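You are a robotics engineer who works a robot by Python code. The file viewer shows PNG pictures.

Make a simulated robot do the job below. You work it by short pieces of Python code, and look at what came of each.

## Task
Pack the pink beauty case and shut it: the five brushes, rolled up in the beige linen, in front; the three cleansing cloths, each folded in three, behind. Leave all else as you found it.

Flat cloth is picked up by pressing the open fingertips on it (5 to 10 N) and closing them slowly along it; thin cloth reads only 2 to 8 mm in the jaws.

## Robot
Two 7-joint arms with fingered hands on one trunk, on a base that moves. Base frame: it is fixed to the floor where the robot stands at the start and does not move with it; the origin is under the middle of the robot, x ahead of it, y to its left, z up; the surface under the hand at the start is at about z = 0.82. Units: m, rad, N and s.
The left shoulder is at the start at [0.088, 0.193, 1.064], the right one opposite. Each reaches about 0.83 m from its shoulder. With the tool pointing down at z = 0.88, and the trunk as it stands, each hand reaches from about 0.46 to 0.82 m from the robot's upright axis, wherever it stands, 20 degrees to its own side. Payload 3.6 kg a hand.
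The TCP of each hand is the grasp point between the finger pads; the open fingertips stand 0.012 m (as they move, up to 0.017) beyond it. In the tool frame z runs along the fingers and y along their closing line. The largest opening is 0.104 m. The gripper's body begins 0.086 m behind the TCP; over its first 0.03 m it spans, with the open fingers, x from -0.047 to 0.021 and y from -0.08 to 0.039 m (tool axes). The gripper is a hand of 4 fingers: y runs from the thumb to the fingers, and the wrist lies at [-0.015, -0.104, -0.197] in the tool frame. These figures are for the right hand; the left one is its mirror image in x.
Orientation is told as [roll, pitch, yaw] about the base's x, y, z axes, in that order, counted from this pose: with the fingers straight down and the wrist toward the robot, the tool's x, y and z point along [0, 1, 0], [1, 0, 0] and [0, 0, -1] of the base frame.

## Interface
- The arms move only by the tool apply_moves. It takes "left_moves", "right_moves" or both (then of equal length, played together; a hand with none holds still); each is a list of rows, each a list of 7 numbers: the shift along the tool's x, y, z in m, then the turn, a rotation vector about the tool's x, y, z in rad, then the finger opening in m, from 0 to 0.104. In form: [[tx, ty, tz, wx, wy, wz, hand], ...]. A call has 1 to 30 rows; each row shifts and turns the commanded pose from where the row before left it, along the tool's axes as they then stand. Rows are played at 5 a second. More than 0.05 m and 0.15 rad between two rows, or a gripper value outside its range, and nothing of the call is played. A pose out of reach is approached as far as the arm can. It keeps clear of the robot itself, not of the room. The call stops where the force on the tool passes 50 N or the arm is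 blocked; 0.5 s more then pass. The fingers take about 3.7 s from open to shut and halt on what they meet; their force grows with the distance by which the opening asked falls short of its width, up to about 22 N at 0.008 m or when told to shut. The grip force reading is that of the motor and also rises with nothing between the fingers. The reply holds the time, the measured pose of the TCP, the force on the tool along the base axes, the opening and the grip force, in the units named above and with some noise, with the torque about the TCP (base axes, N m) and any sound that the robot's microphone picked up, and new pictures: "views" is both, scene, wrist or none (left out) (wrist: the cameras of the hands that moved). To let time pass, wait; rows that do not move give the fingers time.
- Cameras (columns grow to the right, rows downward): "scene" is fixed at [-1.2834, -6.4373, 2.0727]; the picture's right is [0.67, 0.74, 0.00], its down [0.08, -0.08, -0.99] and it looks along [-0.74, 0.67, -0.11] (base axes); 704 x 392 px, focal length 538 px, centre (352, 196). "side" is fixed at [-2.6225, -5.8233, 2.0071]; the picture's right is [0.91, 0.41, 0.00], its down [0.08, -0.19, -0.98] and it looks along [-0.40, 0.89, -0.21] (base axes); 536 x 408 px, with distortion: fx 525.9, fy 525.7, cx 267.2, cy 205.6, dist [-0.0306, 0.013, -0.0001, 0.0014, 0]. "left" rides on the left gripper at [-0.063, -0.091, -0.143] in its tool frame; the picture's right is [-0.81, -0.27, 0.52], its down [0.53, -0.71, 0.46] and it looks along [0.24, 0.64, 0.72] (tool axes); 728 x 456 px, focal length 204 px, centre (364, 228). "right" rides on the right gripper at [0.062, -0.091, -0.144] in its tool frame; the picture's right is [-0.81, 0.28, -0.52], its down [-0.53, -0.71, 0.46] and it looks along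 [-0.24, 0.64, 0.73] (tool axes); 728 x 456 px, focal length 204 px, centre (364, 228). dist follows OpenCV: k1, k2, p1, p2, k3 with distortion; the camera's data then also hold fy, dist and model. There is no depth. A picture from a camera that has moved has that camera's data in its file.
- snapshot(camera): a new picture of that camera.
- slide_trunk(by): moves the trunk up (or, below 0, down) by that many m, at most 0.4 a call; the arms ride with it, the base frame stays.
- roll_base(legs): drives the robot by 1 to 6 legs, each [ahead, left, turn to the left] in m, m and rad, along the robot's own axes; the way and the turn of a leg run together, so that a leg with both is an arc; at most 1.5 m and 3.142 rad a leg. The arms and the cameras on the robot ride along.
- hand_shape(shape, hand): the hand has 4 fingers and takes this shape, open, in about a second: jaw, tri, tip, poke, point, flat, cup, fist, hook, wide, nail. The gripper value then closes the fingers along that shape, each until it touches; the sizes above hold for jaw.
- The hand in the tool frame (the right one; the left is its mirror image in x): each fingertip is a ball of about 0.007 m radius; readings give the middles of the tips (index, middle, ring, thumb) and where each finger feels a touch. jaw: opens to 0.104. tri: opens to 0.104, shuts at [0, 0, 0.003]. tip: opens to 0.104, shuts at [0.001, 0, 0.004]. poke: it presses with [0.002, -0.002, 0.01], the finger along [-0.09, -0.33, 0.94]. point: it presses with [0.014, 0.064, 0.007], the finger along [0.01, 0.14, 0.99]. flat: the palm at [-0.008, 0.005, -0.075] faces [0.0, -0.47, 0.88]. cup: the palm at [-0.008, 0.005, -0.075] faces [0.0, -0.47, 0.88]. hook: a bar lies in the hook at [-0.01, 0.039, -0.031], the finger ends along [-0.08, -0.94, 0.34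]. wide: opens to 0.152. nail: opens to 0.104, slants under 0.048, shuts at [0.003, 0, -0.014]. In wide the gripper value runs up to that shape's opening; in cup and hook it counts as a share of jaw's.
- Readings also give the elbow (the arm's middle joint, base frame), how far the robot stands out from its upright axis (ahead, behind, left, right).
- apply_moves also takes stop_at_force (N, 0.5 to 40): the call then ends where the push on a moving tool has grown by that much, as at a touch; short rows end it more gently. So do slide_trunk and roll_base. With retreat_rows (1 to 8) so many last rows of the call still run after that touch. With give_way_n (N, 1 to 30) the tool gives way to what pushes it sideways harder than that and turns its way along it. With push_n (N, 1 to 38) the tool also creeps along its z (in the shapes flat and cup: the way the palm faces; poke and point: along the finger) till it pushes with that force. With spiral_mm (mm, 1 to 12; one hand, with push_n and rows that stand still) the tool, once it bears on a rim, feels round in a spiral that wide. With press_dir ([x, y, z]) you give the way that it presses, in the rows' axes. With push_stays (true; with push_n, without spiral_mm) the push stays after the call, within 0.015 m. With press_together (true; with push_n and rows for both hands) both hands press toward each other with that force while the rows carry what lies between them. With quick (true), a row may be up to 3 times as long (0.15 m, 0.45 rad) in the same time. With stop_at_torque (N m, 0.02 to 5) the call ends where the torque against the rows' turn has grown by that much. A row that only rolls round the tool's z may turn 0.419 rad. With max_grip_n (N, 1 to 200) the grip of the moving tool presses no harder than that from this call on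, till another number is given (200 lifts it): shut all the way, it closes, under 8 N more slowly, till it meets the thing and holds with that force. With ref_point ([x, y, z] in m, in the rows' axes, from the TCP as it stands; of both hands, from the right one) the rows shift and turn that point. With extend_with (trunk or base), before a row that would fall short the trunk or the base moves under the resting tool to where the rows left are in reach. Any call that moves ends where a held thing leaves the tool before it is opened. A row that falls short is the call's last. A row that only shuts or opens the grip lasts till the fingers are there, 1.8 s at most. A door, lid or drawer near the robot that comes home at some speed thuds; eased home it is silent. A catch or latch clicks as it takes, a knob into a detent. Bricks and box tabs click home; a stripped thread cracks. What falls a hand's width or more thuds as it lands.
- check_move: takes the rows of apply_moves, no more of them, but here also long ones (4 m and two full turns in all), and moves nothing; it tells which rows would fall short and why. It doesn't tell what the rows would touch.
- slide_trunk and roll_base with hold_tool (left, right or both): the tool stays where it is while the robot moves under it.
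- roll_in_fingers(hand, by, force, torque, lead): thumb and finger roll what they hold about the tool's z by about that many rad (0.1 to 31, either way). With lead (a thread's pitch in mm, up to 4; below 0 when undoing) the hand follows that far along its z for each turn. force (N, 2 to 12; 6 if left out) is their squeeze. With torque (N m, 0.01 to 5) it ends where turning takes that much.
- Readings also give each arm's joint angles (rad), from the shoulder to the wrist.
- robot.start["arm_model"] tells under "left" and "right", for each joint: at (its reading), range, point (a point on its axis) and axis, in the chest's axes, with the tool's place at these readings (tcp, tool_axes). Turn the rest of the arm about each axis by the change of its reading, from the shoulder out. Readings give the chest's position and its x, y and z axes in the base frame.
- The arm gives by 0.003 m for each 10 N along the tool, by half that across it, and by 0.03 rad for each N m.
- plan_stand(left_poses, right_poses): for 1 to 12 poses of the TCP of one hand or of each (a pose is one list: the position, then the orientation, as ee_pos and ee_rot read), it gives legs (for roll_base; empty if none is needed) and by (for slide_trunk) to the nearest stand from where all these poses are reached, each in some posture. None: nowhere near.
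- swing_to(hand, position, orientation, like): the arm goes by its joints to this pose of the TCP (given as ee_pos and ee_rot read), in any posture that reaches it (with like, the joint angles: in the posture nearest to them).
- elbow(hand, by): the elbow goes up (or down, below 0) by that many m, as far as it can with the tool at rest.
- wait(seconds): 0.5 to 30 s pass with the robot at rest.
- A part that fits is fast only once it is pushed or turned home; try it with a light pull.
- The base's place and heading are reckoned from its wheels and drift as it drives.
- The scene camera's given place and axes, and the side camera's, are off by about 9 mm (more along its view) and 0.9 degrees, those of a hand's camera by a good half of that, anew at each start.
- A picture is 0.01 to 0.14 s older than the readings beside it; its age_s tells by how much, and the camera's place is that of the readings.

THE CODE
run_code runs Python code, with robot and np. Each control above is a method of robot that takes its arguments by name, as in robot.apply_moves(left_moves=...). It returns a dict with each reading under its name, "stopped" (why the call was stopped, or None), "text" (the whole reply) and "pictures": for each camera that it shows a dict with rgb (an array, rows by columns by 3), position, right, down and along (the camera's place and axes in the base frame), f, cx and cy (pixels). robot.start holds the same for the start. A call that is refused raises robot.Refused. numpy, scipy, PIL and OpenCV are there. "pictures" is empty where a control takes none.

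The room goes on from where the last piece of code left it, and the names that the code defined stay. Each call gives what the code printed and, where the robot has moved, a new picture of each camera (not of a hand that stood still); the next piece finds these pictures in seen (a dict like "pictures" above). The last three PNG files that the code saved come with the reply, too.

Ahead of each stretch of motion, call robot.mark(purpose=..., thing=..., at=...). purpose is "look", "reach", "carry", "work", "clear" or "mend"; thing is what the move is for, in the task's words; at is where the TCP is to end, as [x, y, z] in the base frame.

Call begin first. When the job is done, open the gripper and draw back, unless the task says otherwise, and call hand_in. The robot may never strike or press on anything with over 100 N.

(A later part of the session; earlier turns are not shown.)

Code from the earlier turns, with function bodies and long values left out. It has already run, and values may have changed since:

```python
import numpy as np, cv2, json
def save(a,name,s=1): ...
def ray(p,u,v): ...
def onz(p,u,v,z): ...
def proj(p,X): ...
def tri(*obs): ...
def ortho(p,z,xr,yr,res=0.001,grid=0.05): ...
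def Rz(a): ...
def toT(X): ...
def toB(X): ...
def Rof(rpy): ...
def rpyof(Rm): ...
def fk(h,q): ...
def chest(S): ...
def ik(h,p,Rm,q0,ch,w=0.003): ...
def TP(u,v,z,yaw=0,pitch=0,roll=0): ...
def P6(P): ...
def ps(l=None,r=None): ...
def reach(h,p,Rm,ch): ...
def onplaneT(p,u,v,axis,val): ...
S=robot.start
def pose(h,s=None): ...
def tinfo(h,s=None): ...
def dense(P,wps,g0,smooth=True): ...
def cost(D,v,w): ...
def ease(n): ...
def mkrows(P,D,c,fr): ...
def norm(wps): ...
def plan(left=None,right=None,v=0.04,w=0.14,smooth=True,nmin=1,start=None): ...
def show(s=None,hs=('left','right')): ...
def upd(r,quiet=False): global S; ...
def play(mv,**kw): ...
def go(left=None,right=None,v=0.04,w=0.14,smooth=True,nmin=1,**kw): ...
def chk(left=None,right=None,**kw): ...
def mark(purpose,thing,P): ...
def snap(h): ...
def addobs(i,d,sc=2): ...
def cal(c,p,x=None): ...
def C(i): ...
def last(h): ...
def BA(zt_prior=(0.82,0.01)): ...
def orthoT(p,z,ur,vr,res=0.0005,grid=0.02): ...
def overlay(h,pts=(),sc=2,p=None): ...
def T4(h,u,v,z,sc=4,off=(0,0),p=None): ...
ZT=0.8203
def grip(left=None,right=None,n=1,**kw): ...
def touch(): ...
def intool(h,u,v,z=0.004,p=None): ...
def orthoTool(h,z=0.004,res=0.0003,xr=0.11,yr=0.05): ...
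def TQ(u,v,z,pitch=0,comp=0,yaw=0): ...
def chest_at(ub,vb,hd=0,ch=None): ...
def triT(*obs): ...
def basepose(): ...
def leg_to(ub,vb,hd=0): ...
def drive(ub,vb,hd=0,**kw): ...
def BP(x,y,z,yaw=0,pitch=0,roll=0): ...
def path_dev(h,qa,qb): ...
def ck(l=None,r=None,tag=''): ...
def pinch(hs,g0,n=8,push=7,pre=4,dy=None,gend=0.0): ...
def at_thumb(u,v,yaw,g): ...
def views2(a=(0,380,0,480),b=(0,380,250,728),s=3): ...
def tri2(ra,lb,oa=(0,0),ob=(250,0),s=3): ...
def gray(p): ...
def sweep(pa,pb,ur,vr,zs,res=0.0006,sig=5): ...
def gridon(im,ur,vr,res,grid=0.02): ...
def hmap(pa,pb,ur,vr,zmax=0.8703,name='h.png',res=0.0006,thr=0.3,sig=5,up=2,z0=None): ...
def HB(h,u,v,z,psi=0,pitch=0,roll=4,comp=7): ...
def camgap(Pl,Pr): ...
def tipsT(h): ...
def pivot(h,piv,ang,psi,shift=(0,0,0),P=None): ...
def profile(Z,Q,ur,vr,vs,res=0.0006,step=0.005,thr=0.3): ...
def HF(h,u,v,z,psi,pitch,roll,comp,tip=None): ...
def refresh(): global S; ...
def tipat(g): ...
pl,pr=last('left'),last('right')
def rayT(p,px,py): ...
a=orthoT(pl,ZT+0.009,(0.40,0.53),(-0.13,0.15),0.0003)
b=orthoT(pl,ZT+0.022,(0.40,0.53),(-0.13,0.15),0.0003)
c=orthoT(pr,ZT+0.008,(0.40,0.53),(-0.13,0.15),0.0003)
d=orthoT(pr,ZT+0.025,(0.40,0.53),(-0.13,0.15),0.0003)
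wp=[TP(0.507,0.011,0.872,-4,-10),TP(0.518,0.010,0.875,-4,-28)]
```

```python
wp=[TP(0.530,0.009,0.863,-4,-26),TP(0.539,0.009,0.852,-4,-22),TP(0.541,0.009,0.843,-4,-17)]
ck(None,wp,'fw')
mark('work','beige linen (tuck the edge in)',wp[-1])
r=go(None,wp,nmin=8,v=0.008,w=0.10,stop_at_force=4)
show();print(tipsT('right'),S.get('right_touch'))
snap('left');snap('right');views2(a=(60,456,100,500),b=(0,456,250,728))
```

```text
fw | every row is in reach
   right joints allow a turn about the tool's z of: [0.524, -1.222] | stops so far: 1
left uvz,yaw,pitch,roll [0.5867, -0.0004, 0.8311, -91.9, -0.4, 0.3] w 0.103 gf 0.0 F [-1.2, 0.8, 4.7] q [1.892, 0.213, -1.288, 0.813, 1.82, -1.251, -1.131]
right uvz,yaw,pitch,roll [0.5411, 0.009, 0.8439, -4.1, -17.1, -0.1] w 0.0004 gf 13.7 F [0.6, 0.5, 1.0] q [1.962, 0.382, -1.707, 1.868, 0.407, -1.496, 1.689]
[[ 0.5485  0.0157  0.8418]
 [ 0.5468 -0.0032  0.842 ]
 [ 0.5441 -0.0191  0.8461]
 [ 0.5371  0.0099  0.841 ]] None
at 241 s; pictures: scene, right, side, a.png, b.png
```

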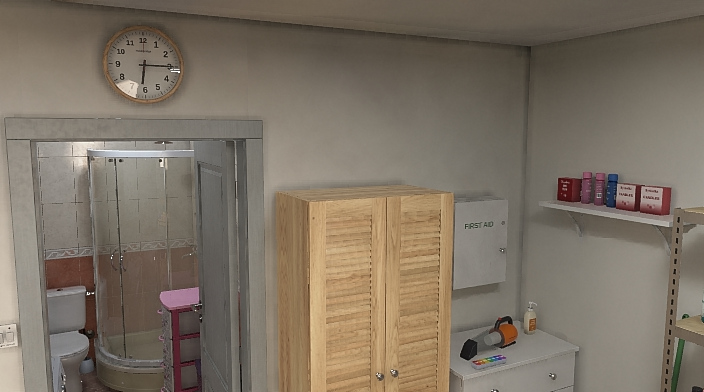

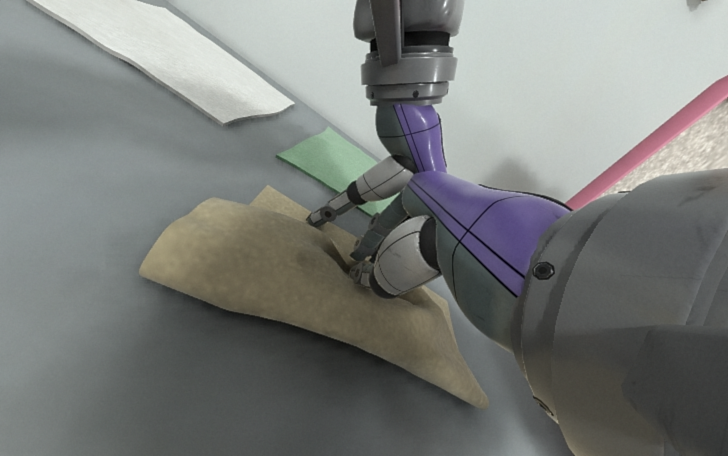

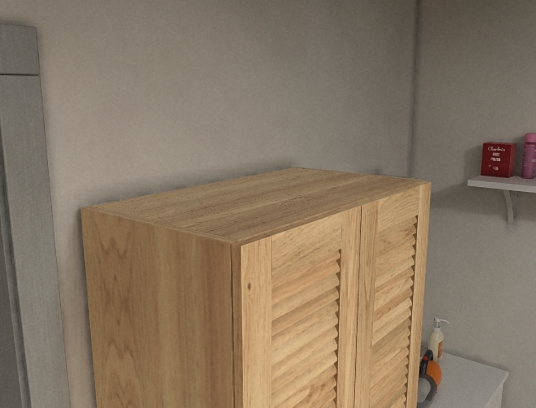

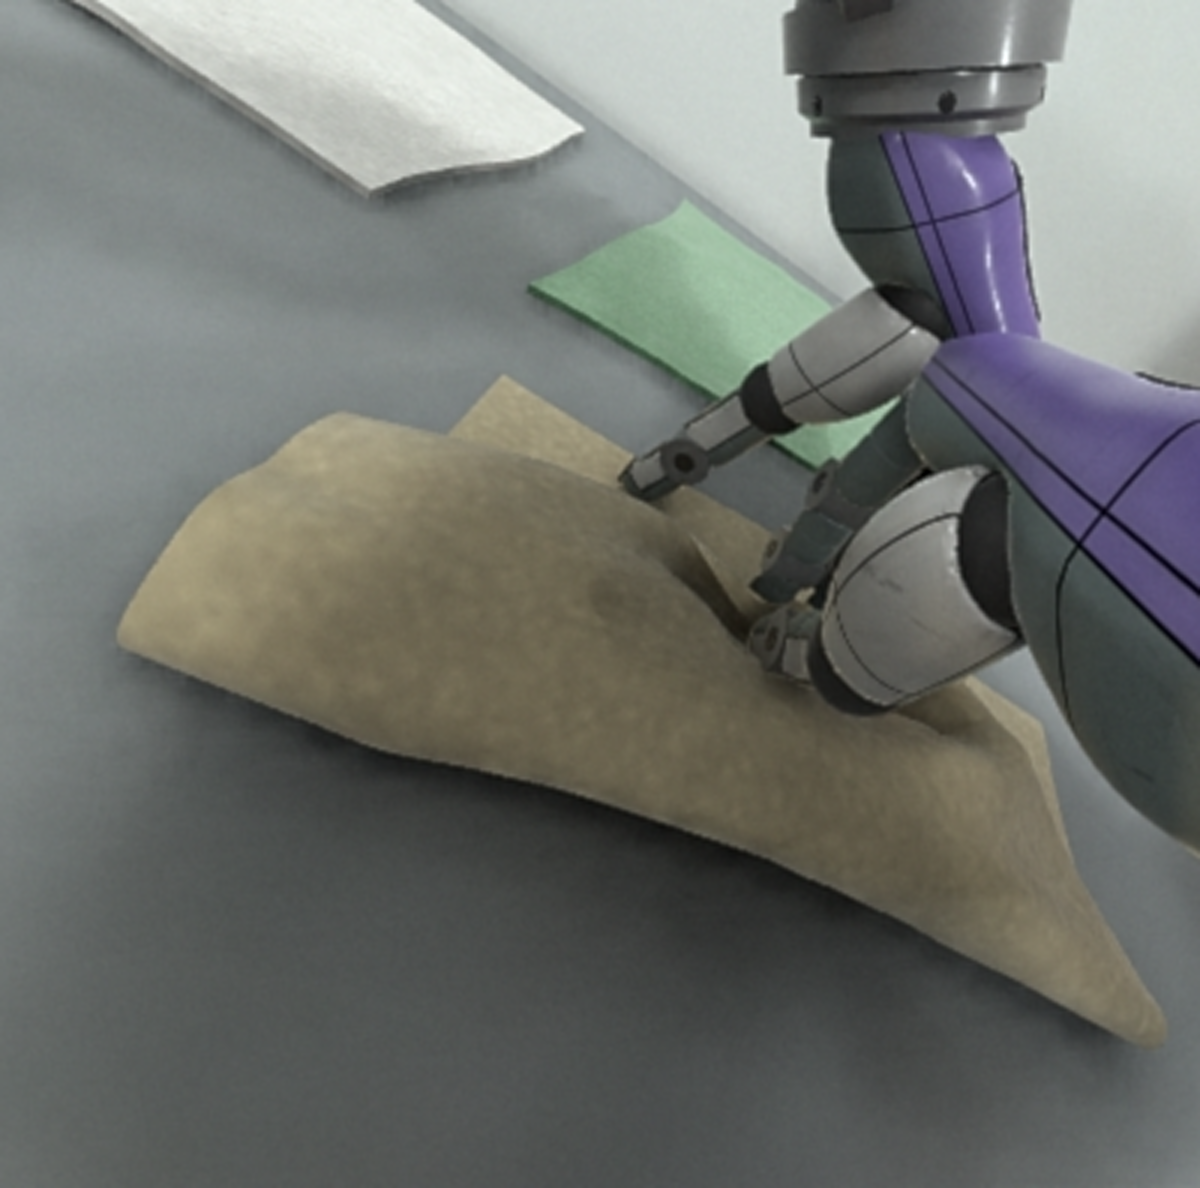

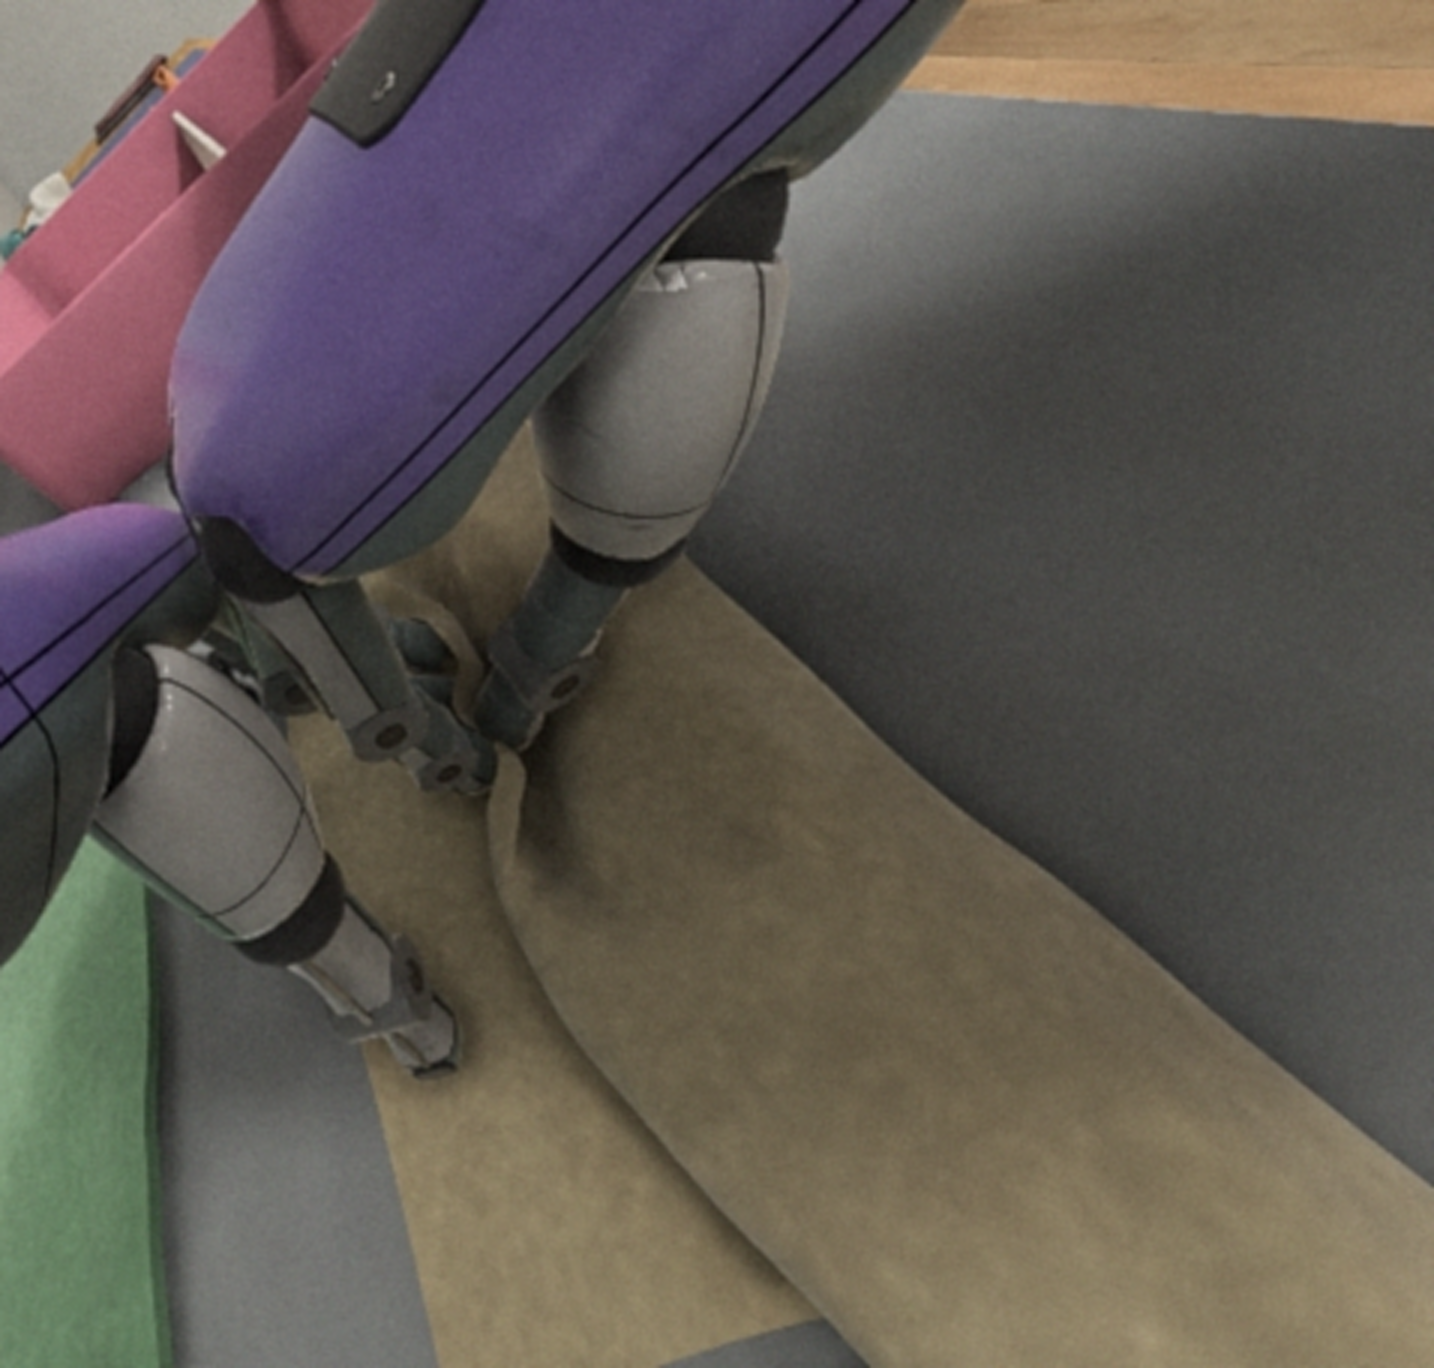

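```python
wp=[TP(0.530,0.0095,0.841,-4,-6),TP(0.516,0.0105,0.839,-4,4),TP(0.506,0.011,0.838,-4,8)]
ck(None,wp,'fw')
mark('work','beige linen (tighten the roll)',wp[-1])
r=go(None,wp,nmin=10,v=0.005,w=0.08,stop_at_force=3)
show();print(tipsT('right'),S.get('right_touch'))
snap('left');snap('right');views2(a=(60,456,100,500),b=(0,456,250,728))
```

```text
fw | every row is in reach
   left_touch: [-, [0.0067, 0.0613, 0.0126], -, -] | right joints allow a turn about the tool's z of: [0.175, -2.443] | stops so far: 1
left uvz,yaw,pitch,roll [0.5865, -0.0009, 0.8313, -92.1, -0.5, 0.2] w 0.103 gf 0.0 F [-2.3, 1.9, 5.8] q [1.892, 0.211, -1.285, 0.81, 1.822, -1.253, -1.136]
right uvz,yaw,pitch,roll [0.5059, 0.0103, 0.8374, -3.7, 8.0, 0.1] w 0.0008 gf 13.9 F [2.1, -0.1, 1.6] q [1.981, 0.377, -1.56, 1.731, 0.92, -1.475, 1.445]
[[ 0.5116  0.0172  0.8326]
 [ 0.5102 -0.0017  0.8328]
 [ 0.5095 -0.0178  0.8372]
 [ 0.501   0.0102  0.836 ]] None
at 244 s; pictures: scene, right, side, a.png, b.png
```

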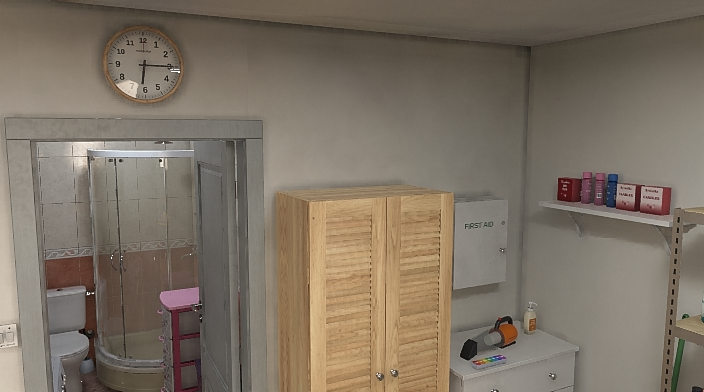

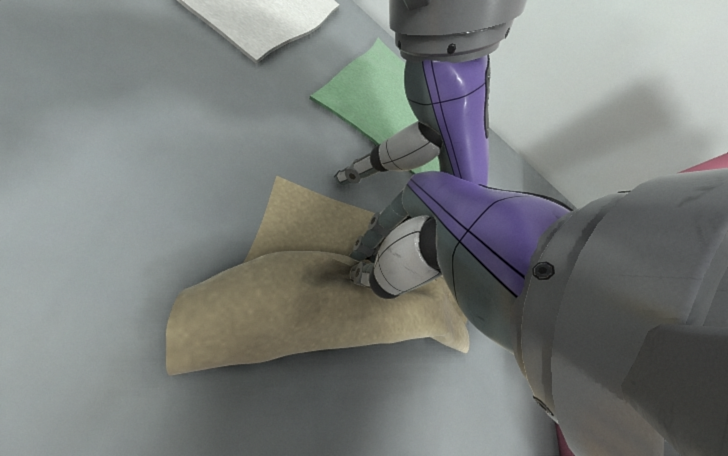

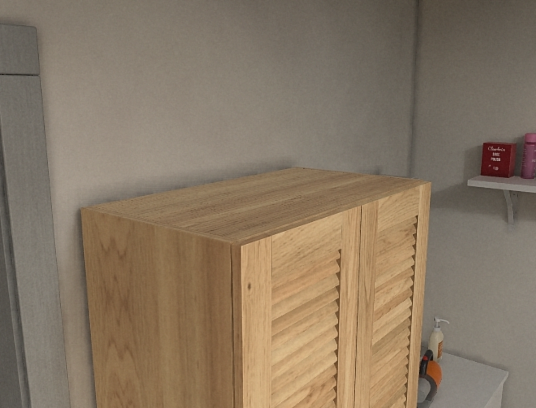

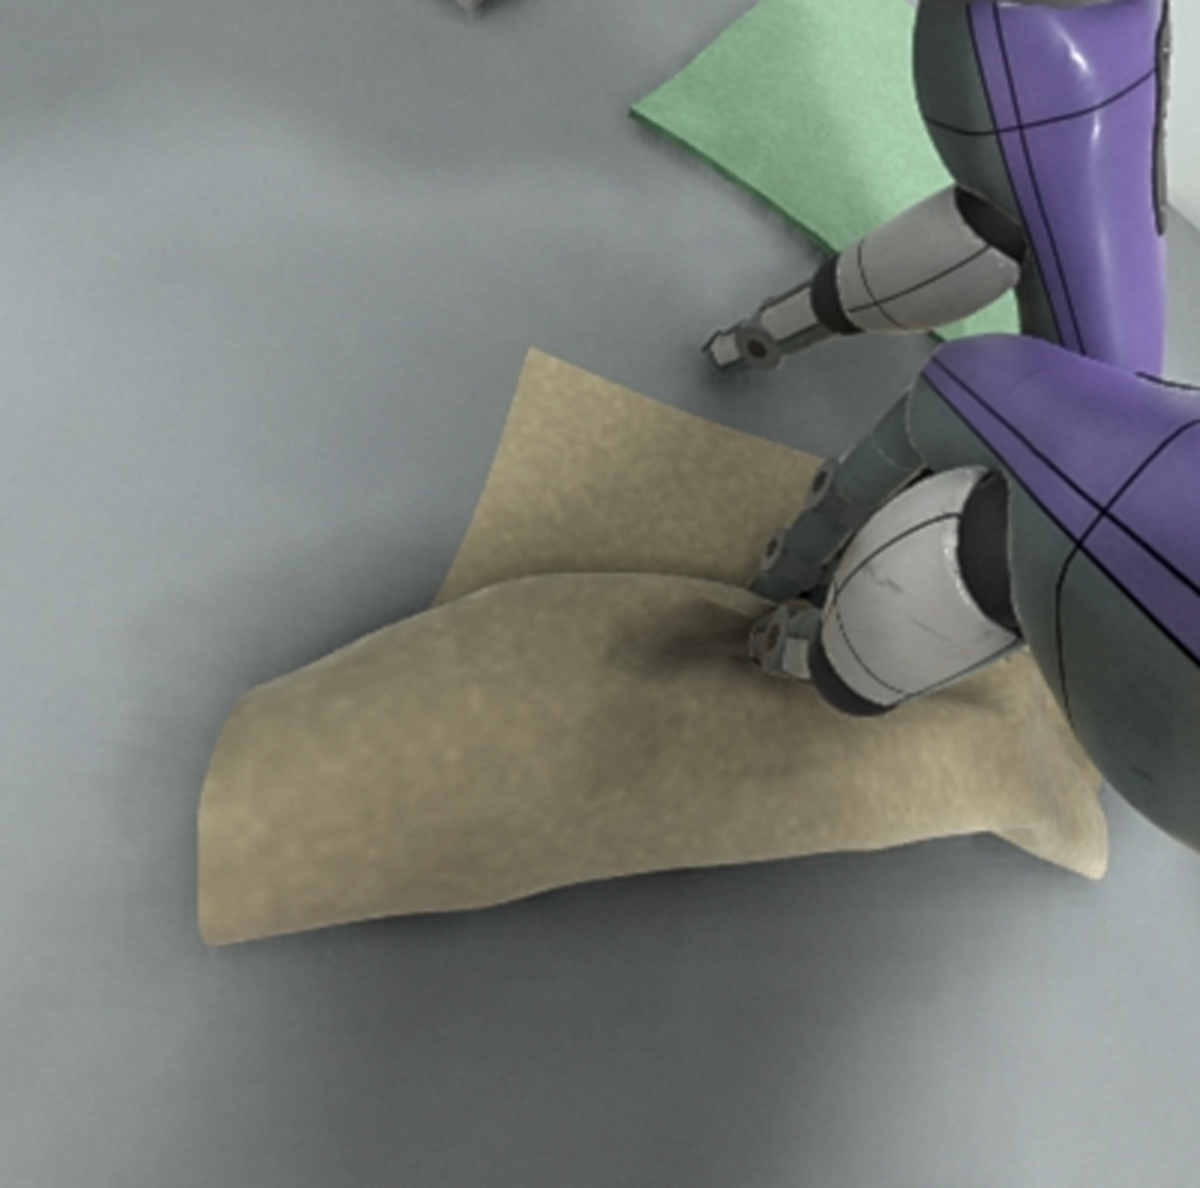

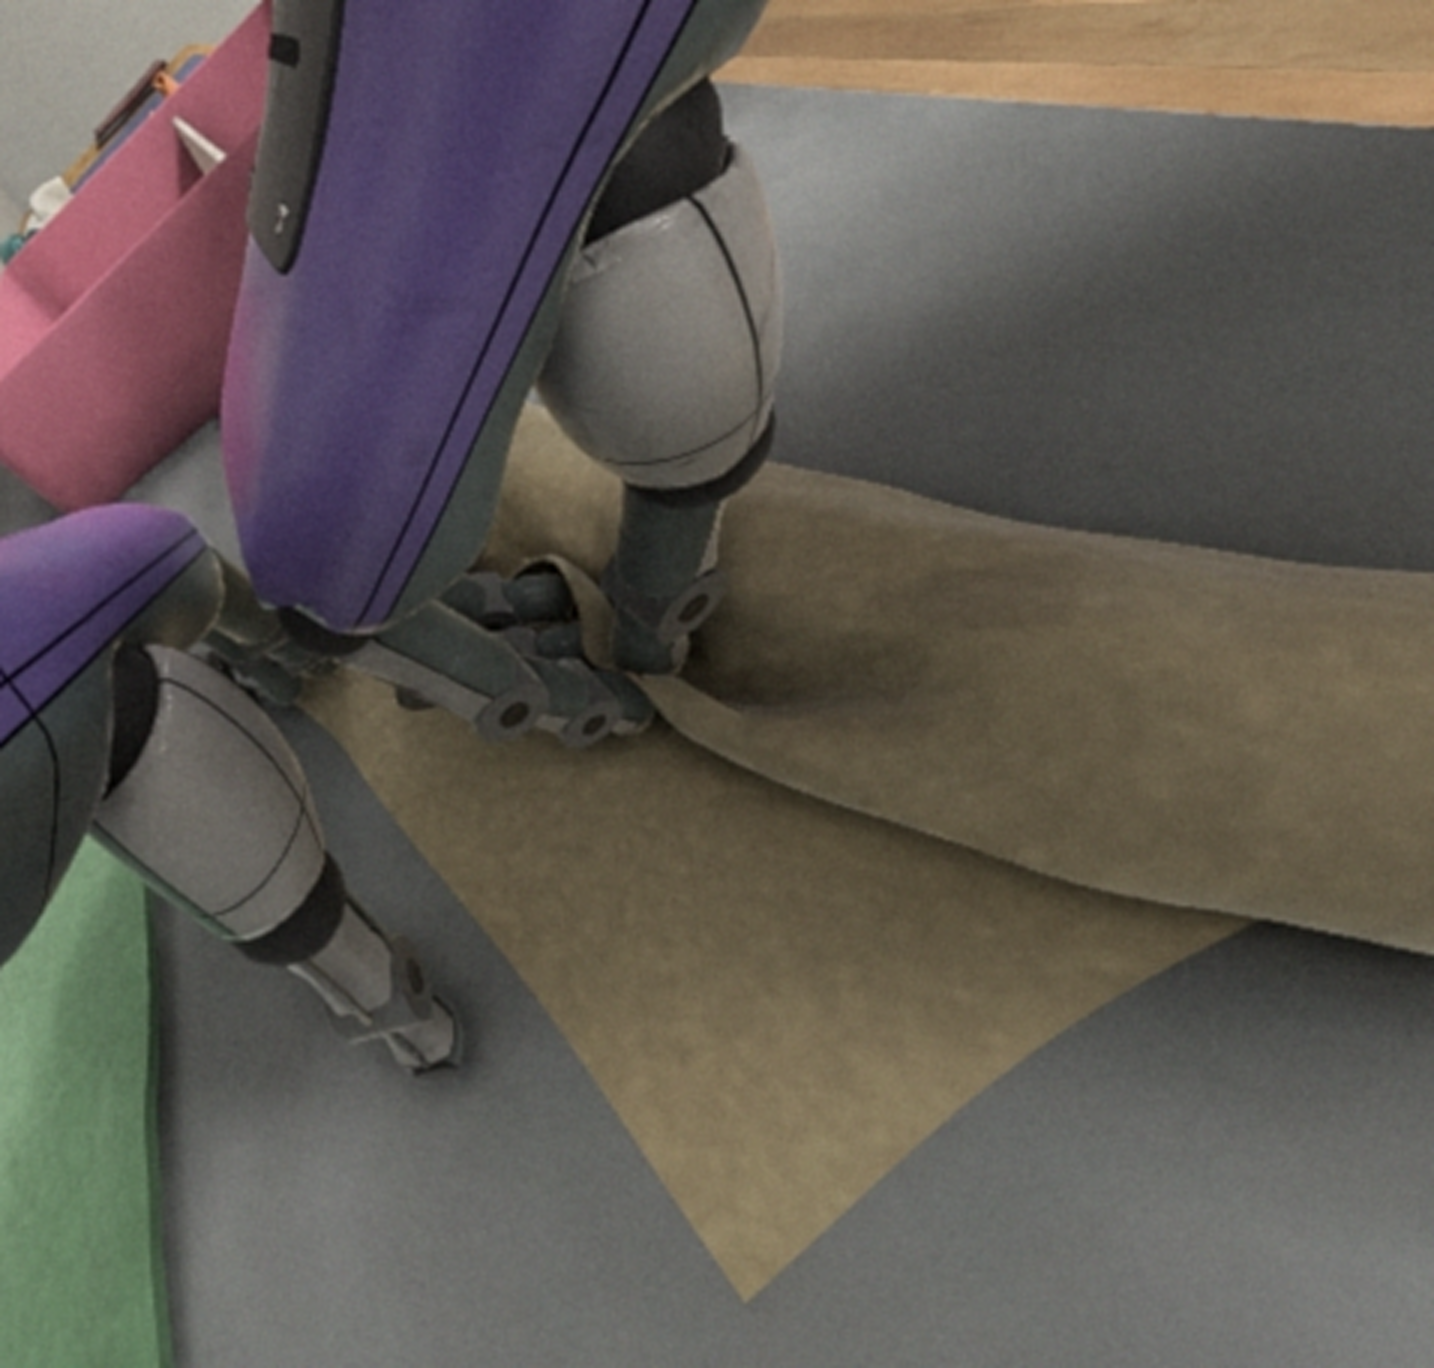

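```python
pl,pr=last('left'),last('right')
a=orthoT(pl,ZT+0.003,(0.34,0.66),(-0.16,0.2),0.0004);b=orthoT(pr,ZT+0.003,(0.34,0.66),(-0.16,0.2),0.0004)
save(np.hstack([a,b]),'a.png')
Z,Q=hmap(pl,pr,(0.36,0.58),(-0.10,0.16))
```

```text
at 244 s; pictures: a.png, h.png
```

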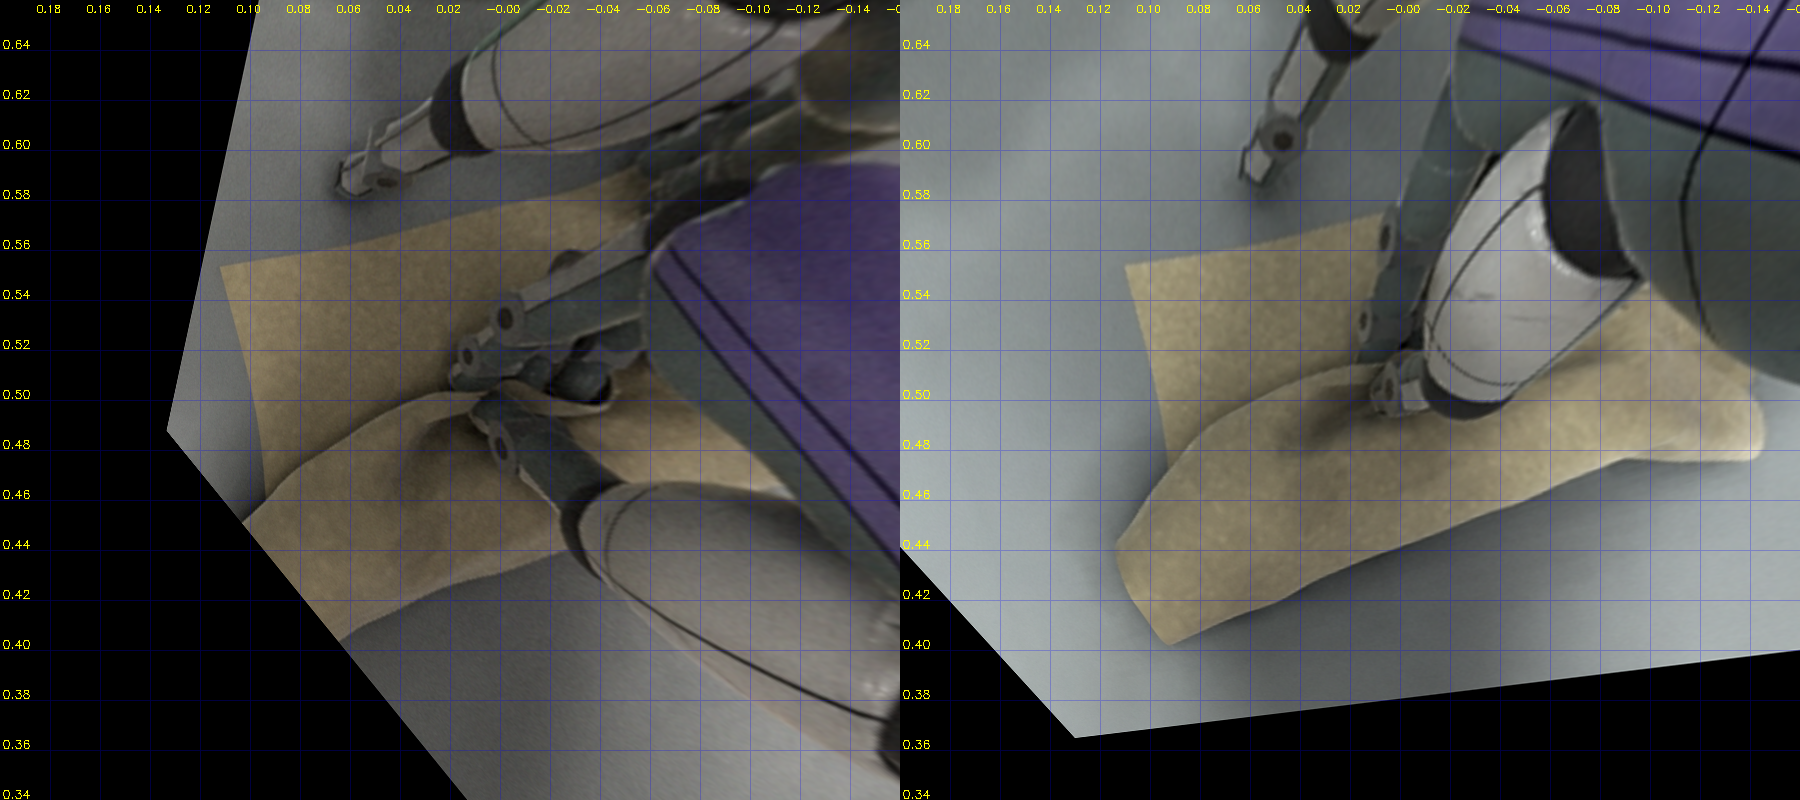

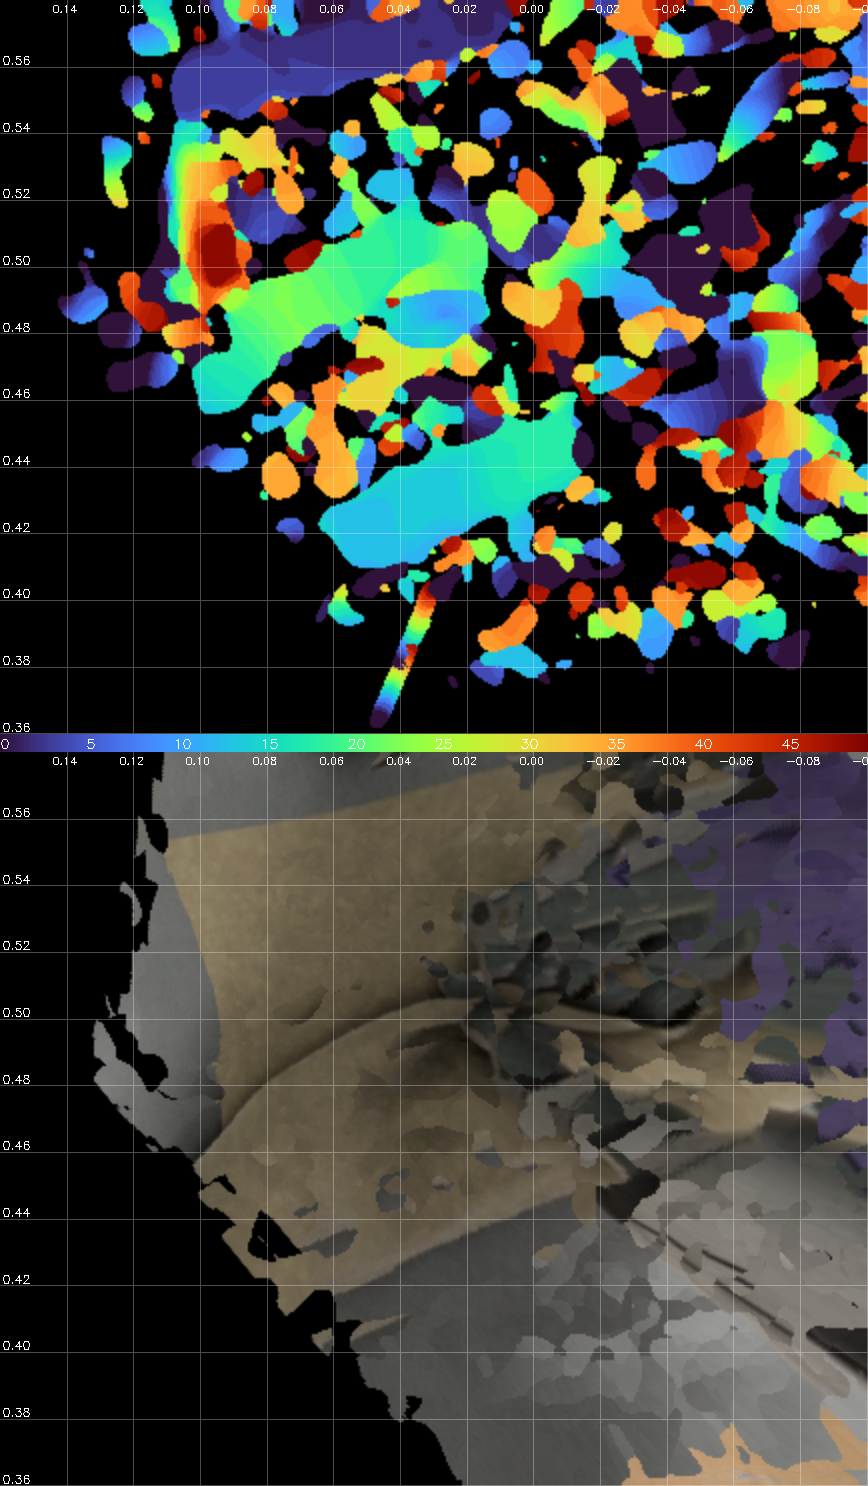

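```python
rw=[(TP(0.511,0.010,0.840,-3,4),0.012),(TP(0.511,0.010,0.865,0,0),0.014),(TP(0.49,0.0,0.89,4,-2),0.05),(TP(0.44,-0.03,0.90,8,-2),0.10)]
lw=[(TP(0.588,0,0.845,-91,0),0.104)]
ck(lw,rw,'rel')
mark('clear','beige linen',rw[-1][0])
r=go(lw,rw,v=0.02,nmin=14,views='wrist')
if r['stopped']: print('stopped')
show()
views2(a=(60,456,100,500),b=(0,456,250,728))
```

```text
rel | every row is in reach
   left joints allow a turn about the tool's z of: [0.175, -1.92] | right joints allow a turn about the tool's z of: [2.269, -4.014] | stops so far: 1
left uvz,yaw,pitch,roll [0.5874, 0.0016, 0.8419, -91.0, 0.7, -0.2] w 0.103 gf 0.1 F [-0.9, 1.0, -0.5] q [1.913, 0.215, -1.29, 0.824, 1.806, -1.269, -1.087]
right uvz,yaw,pitch,roll [0.4399, -0.029, 0.8996, 7.6, -1.7, 0.2] w 0.0959 gf 0.1 F [-0.2, -0.1, 0.2] q [2.072, 0.634, -1.545, 2.229, 0.852, -1.515, 1.47]
at 248 s; pictures: scene, right, left, side, a.png, b.png
```

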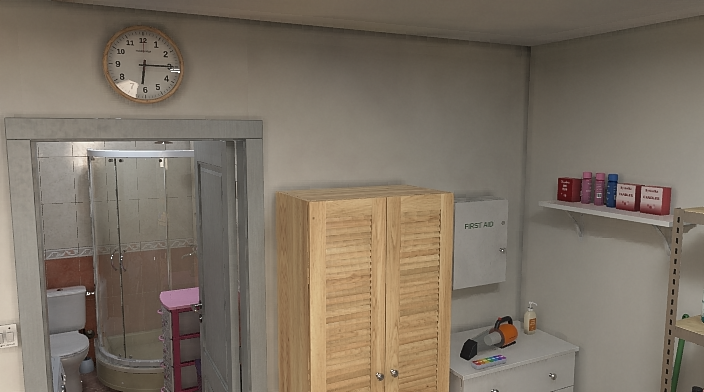

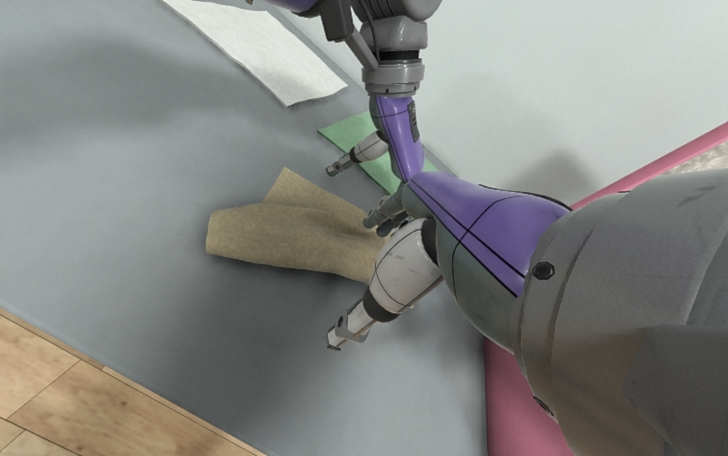

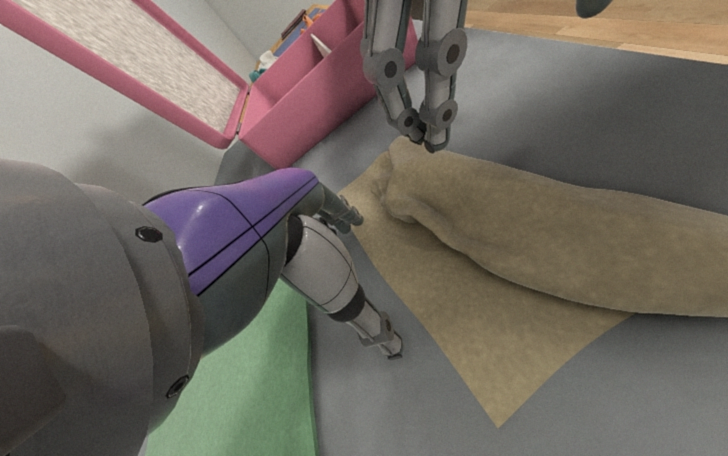

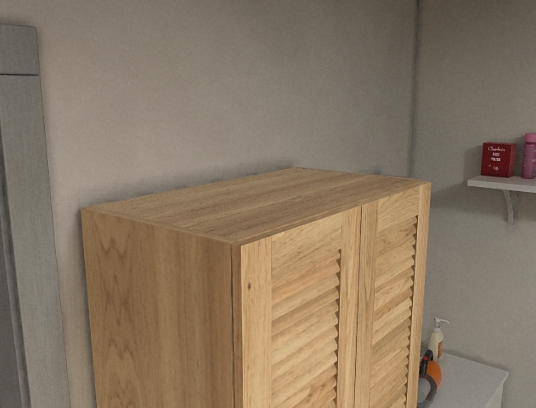

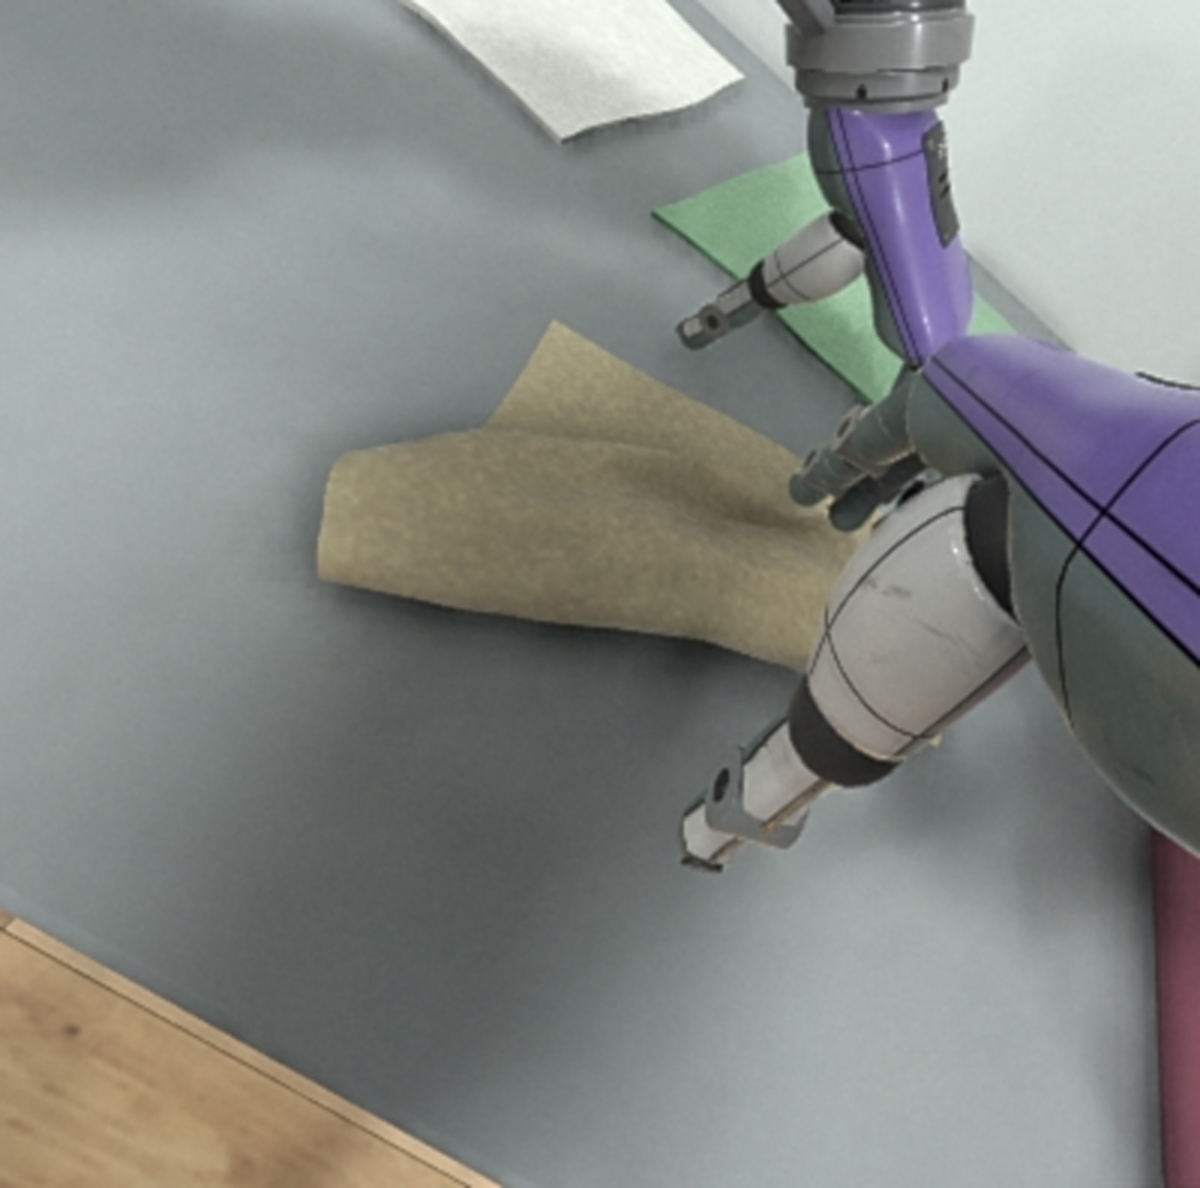

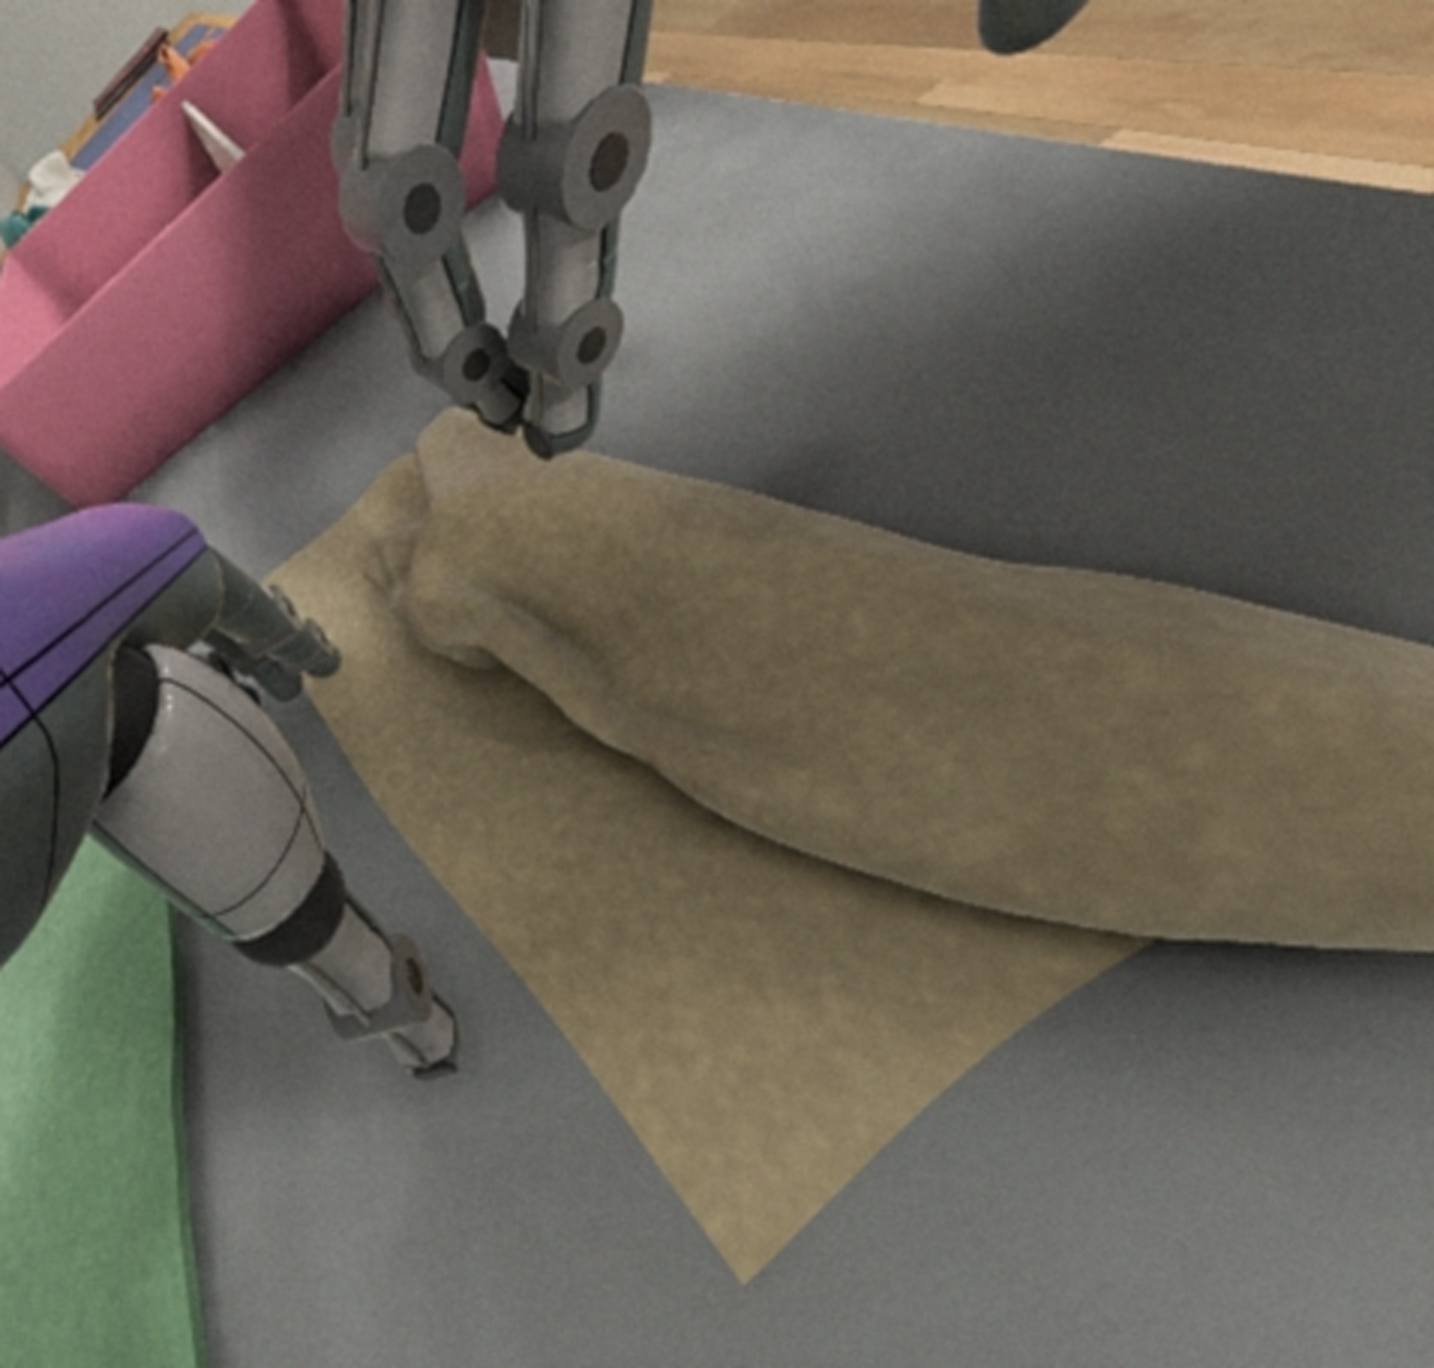

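```python
pl,pr=last('left'),last('right')
a=orthoT(pl,ZT+0.003,(0.34,0.66),(-0.18,0.18),0.0004);b=orthoT(pr,ZT+0.003,(0.34,0.66),(-0.18,0.18),0.0004)
save(np.hstack([a,b]),'a.png')
Z,Q=hmap(pl,pr,(0.38,0.58),(-0.14,0.13))
```

```text
at 248 s; pictures: a.png, h.png
```

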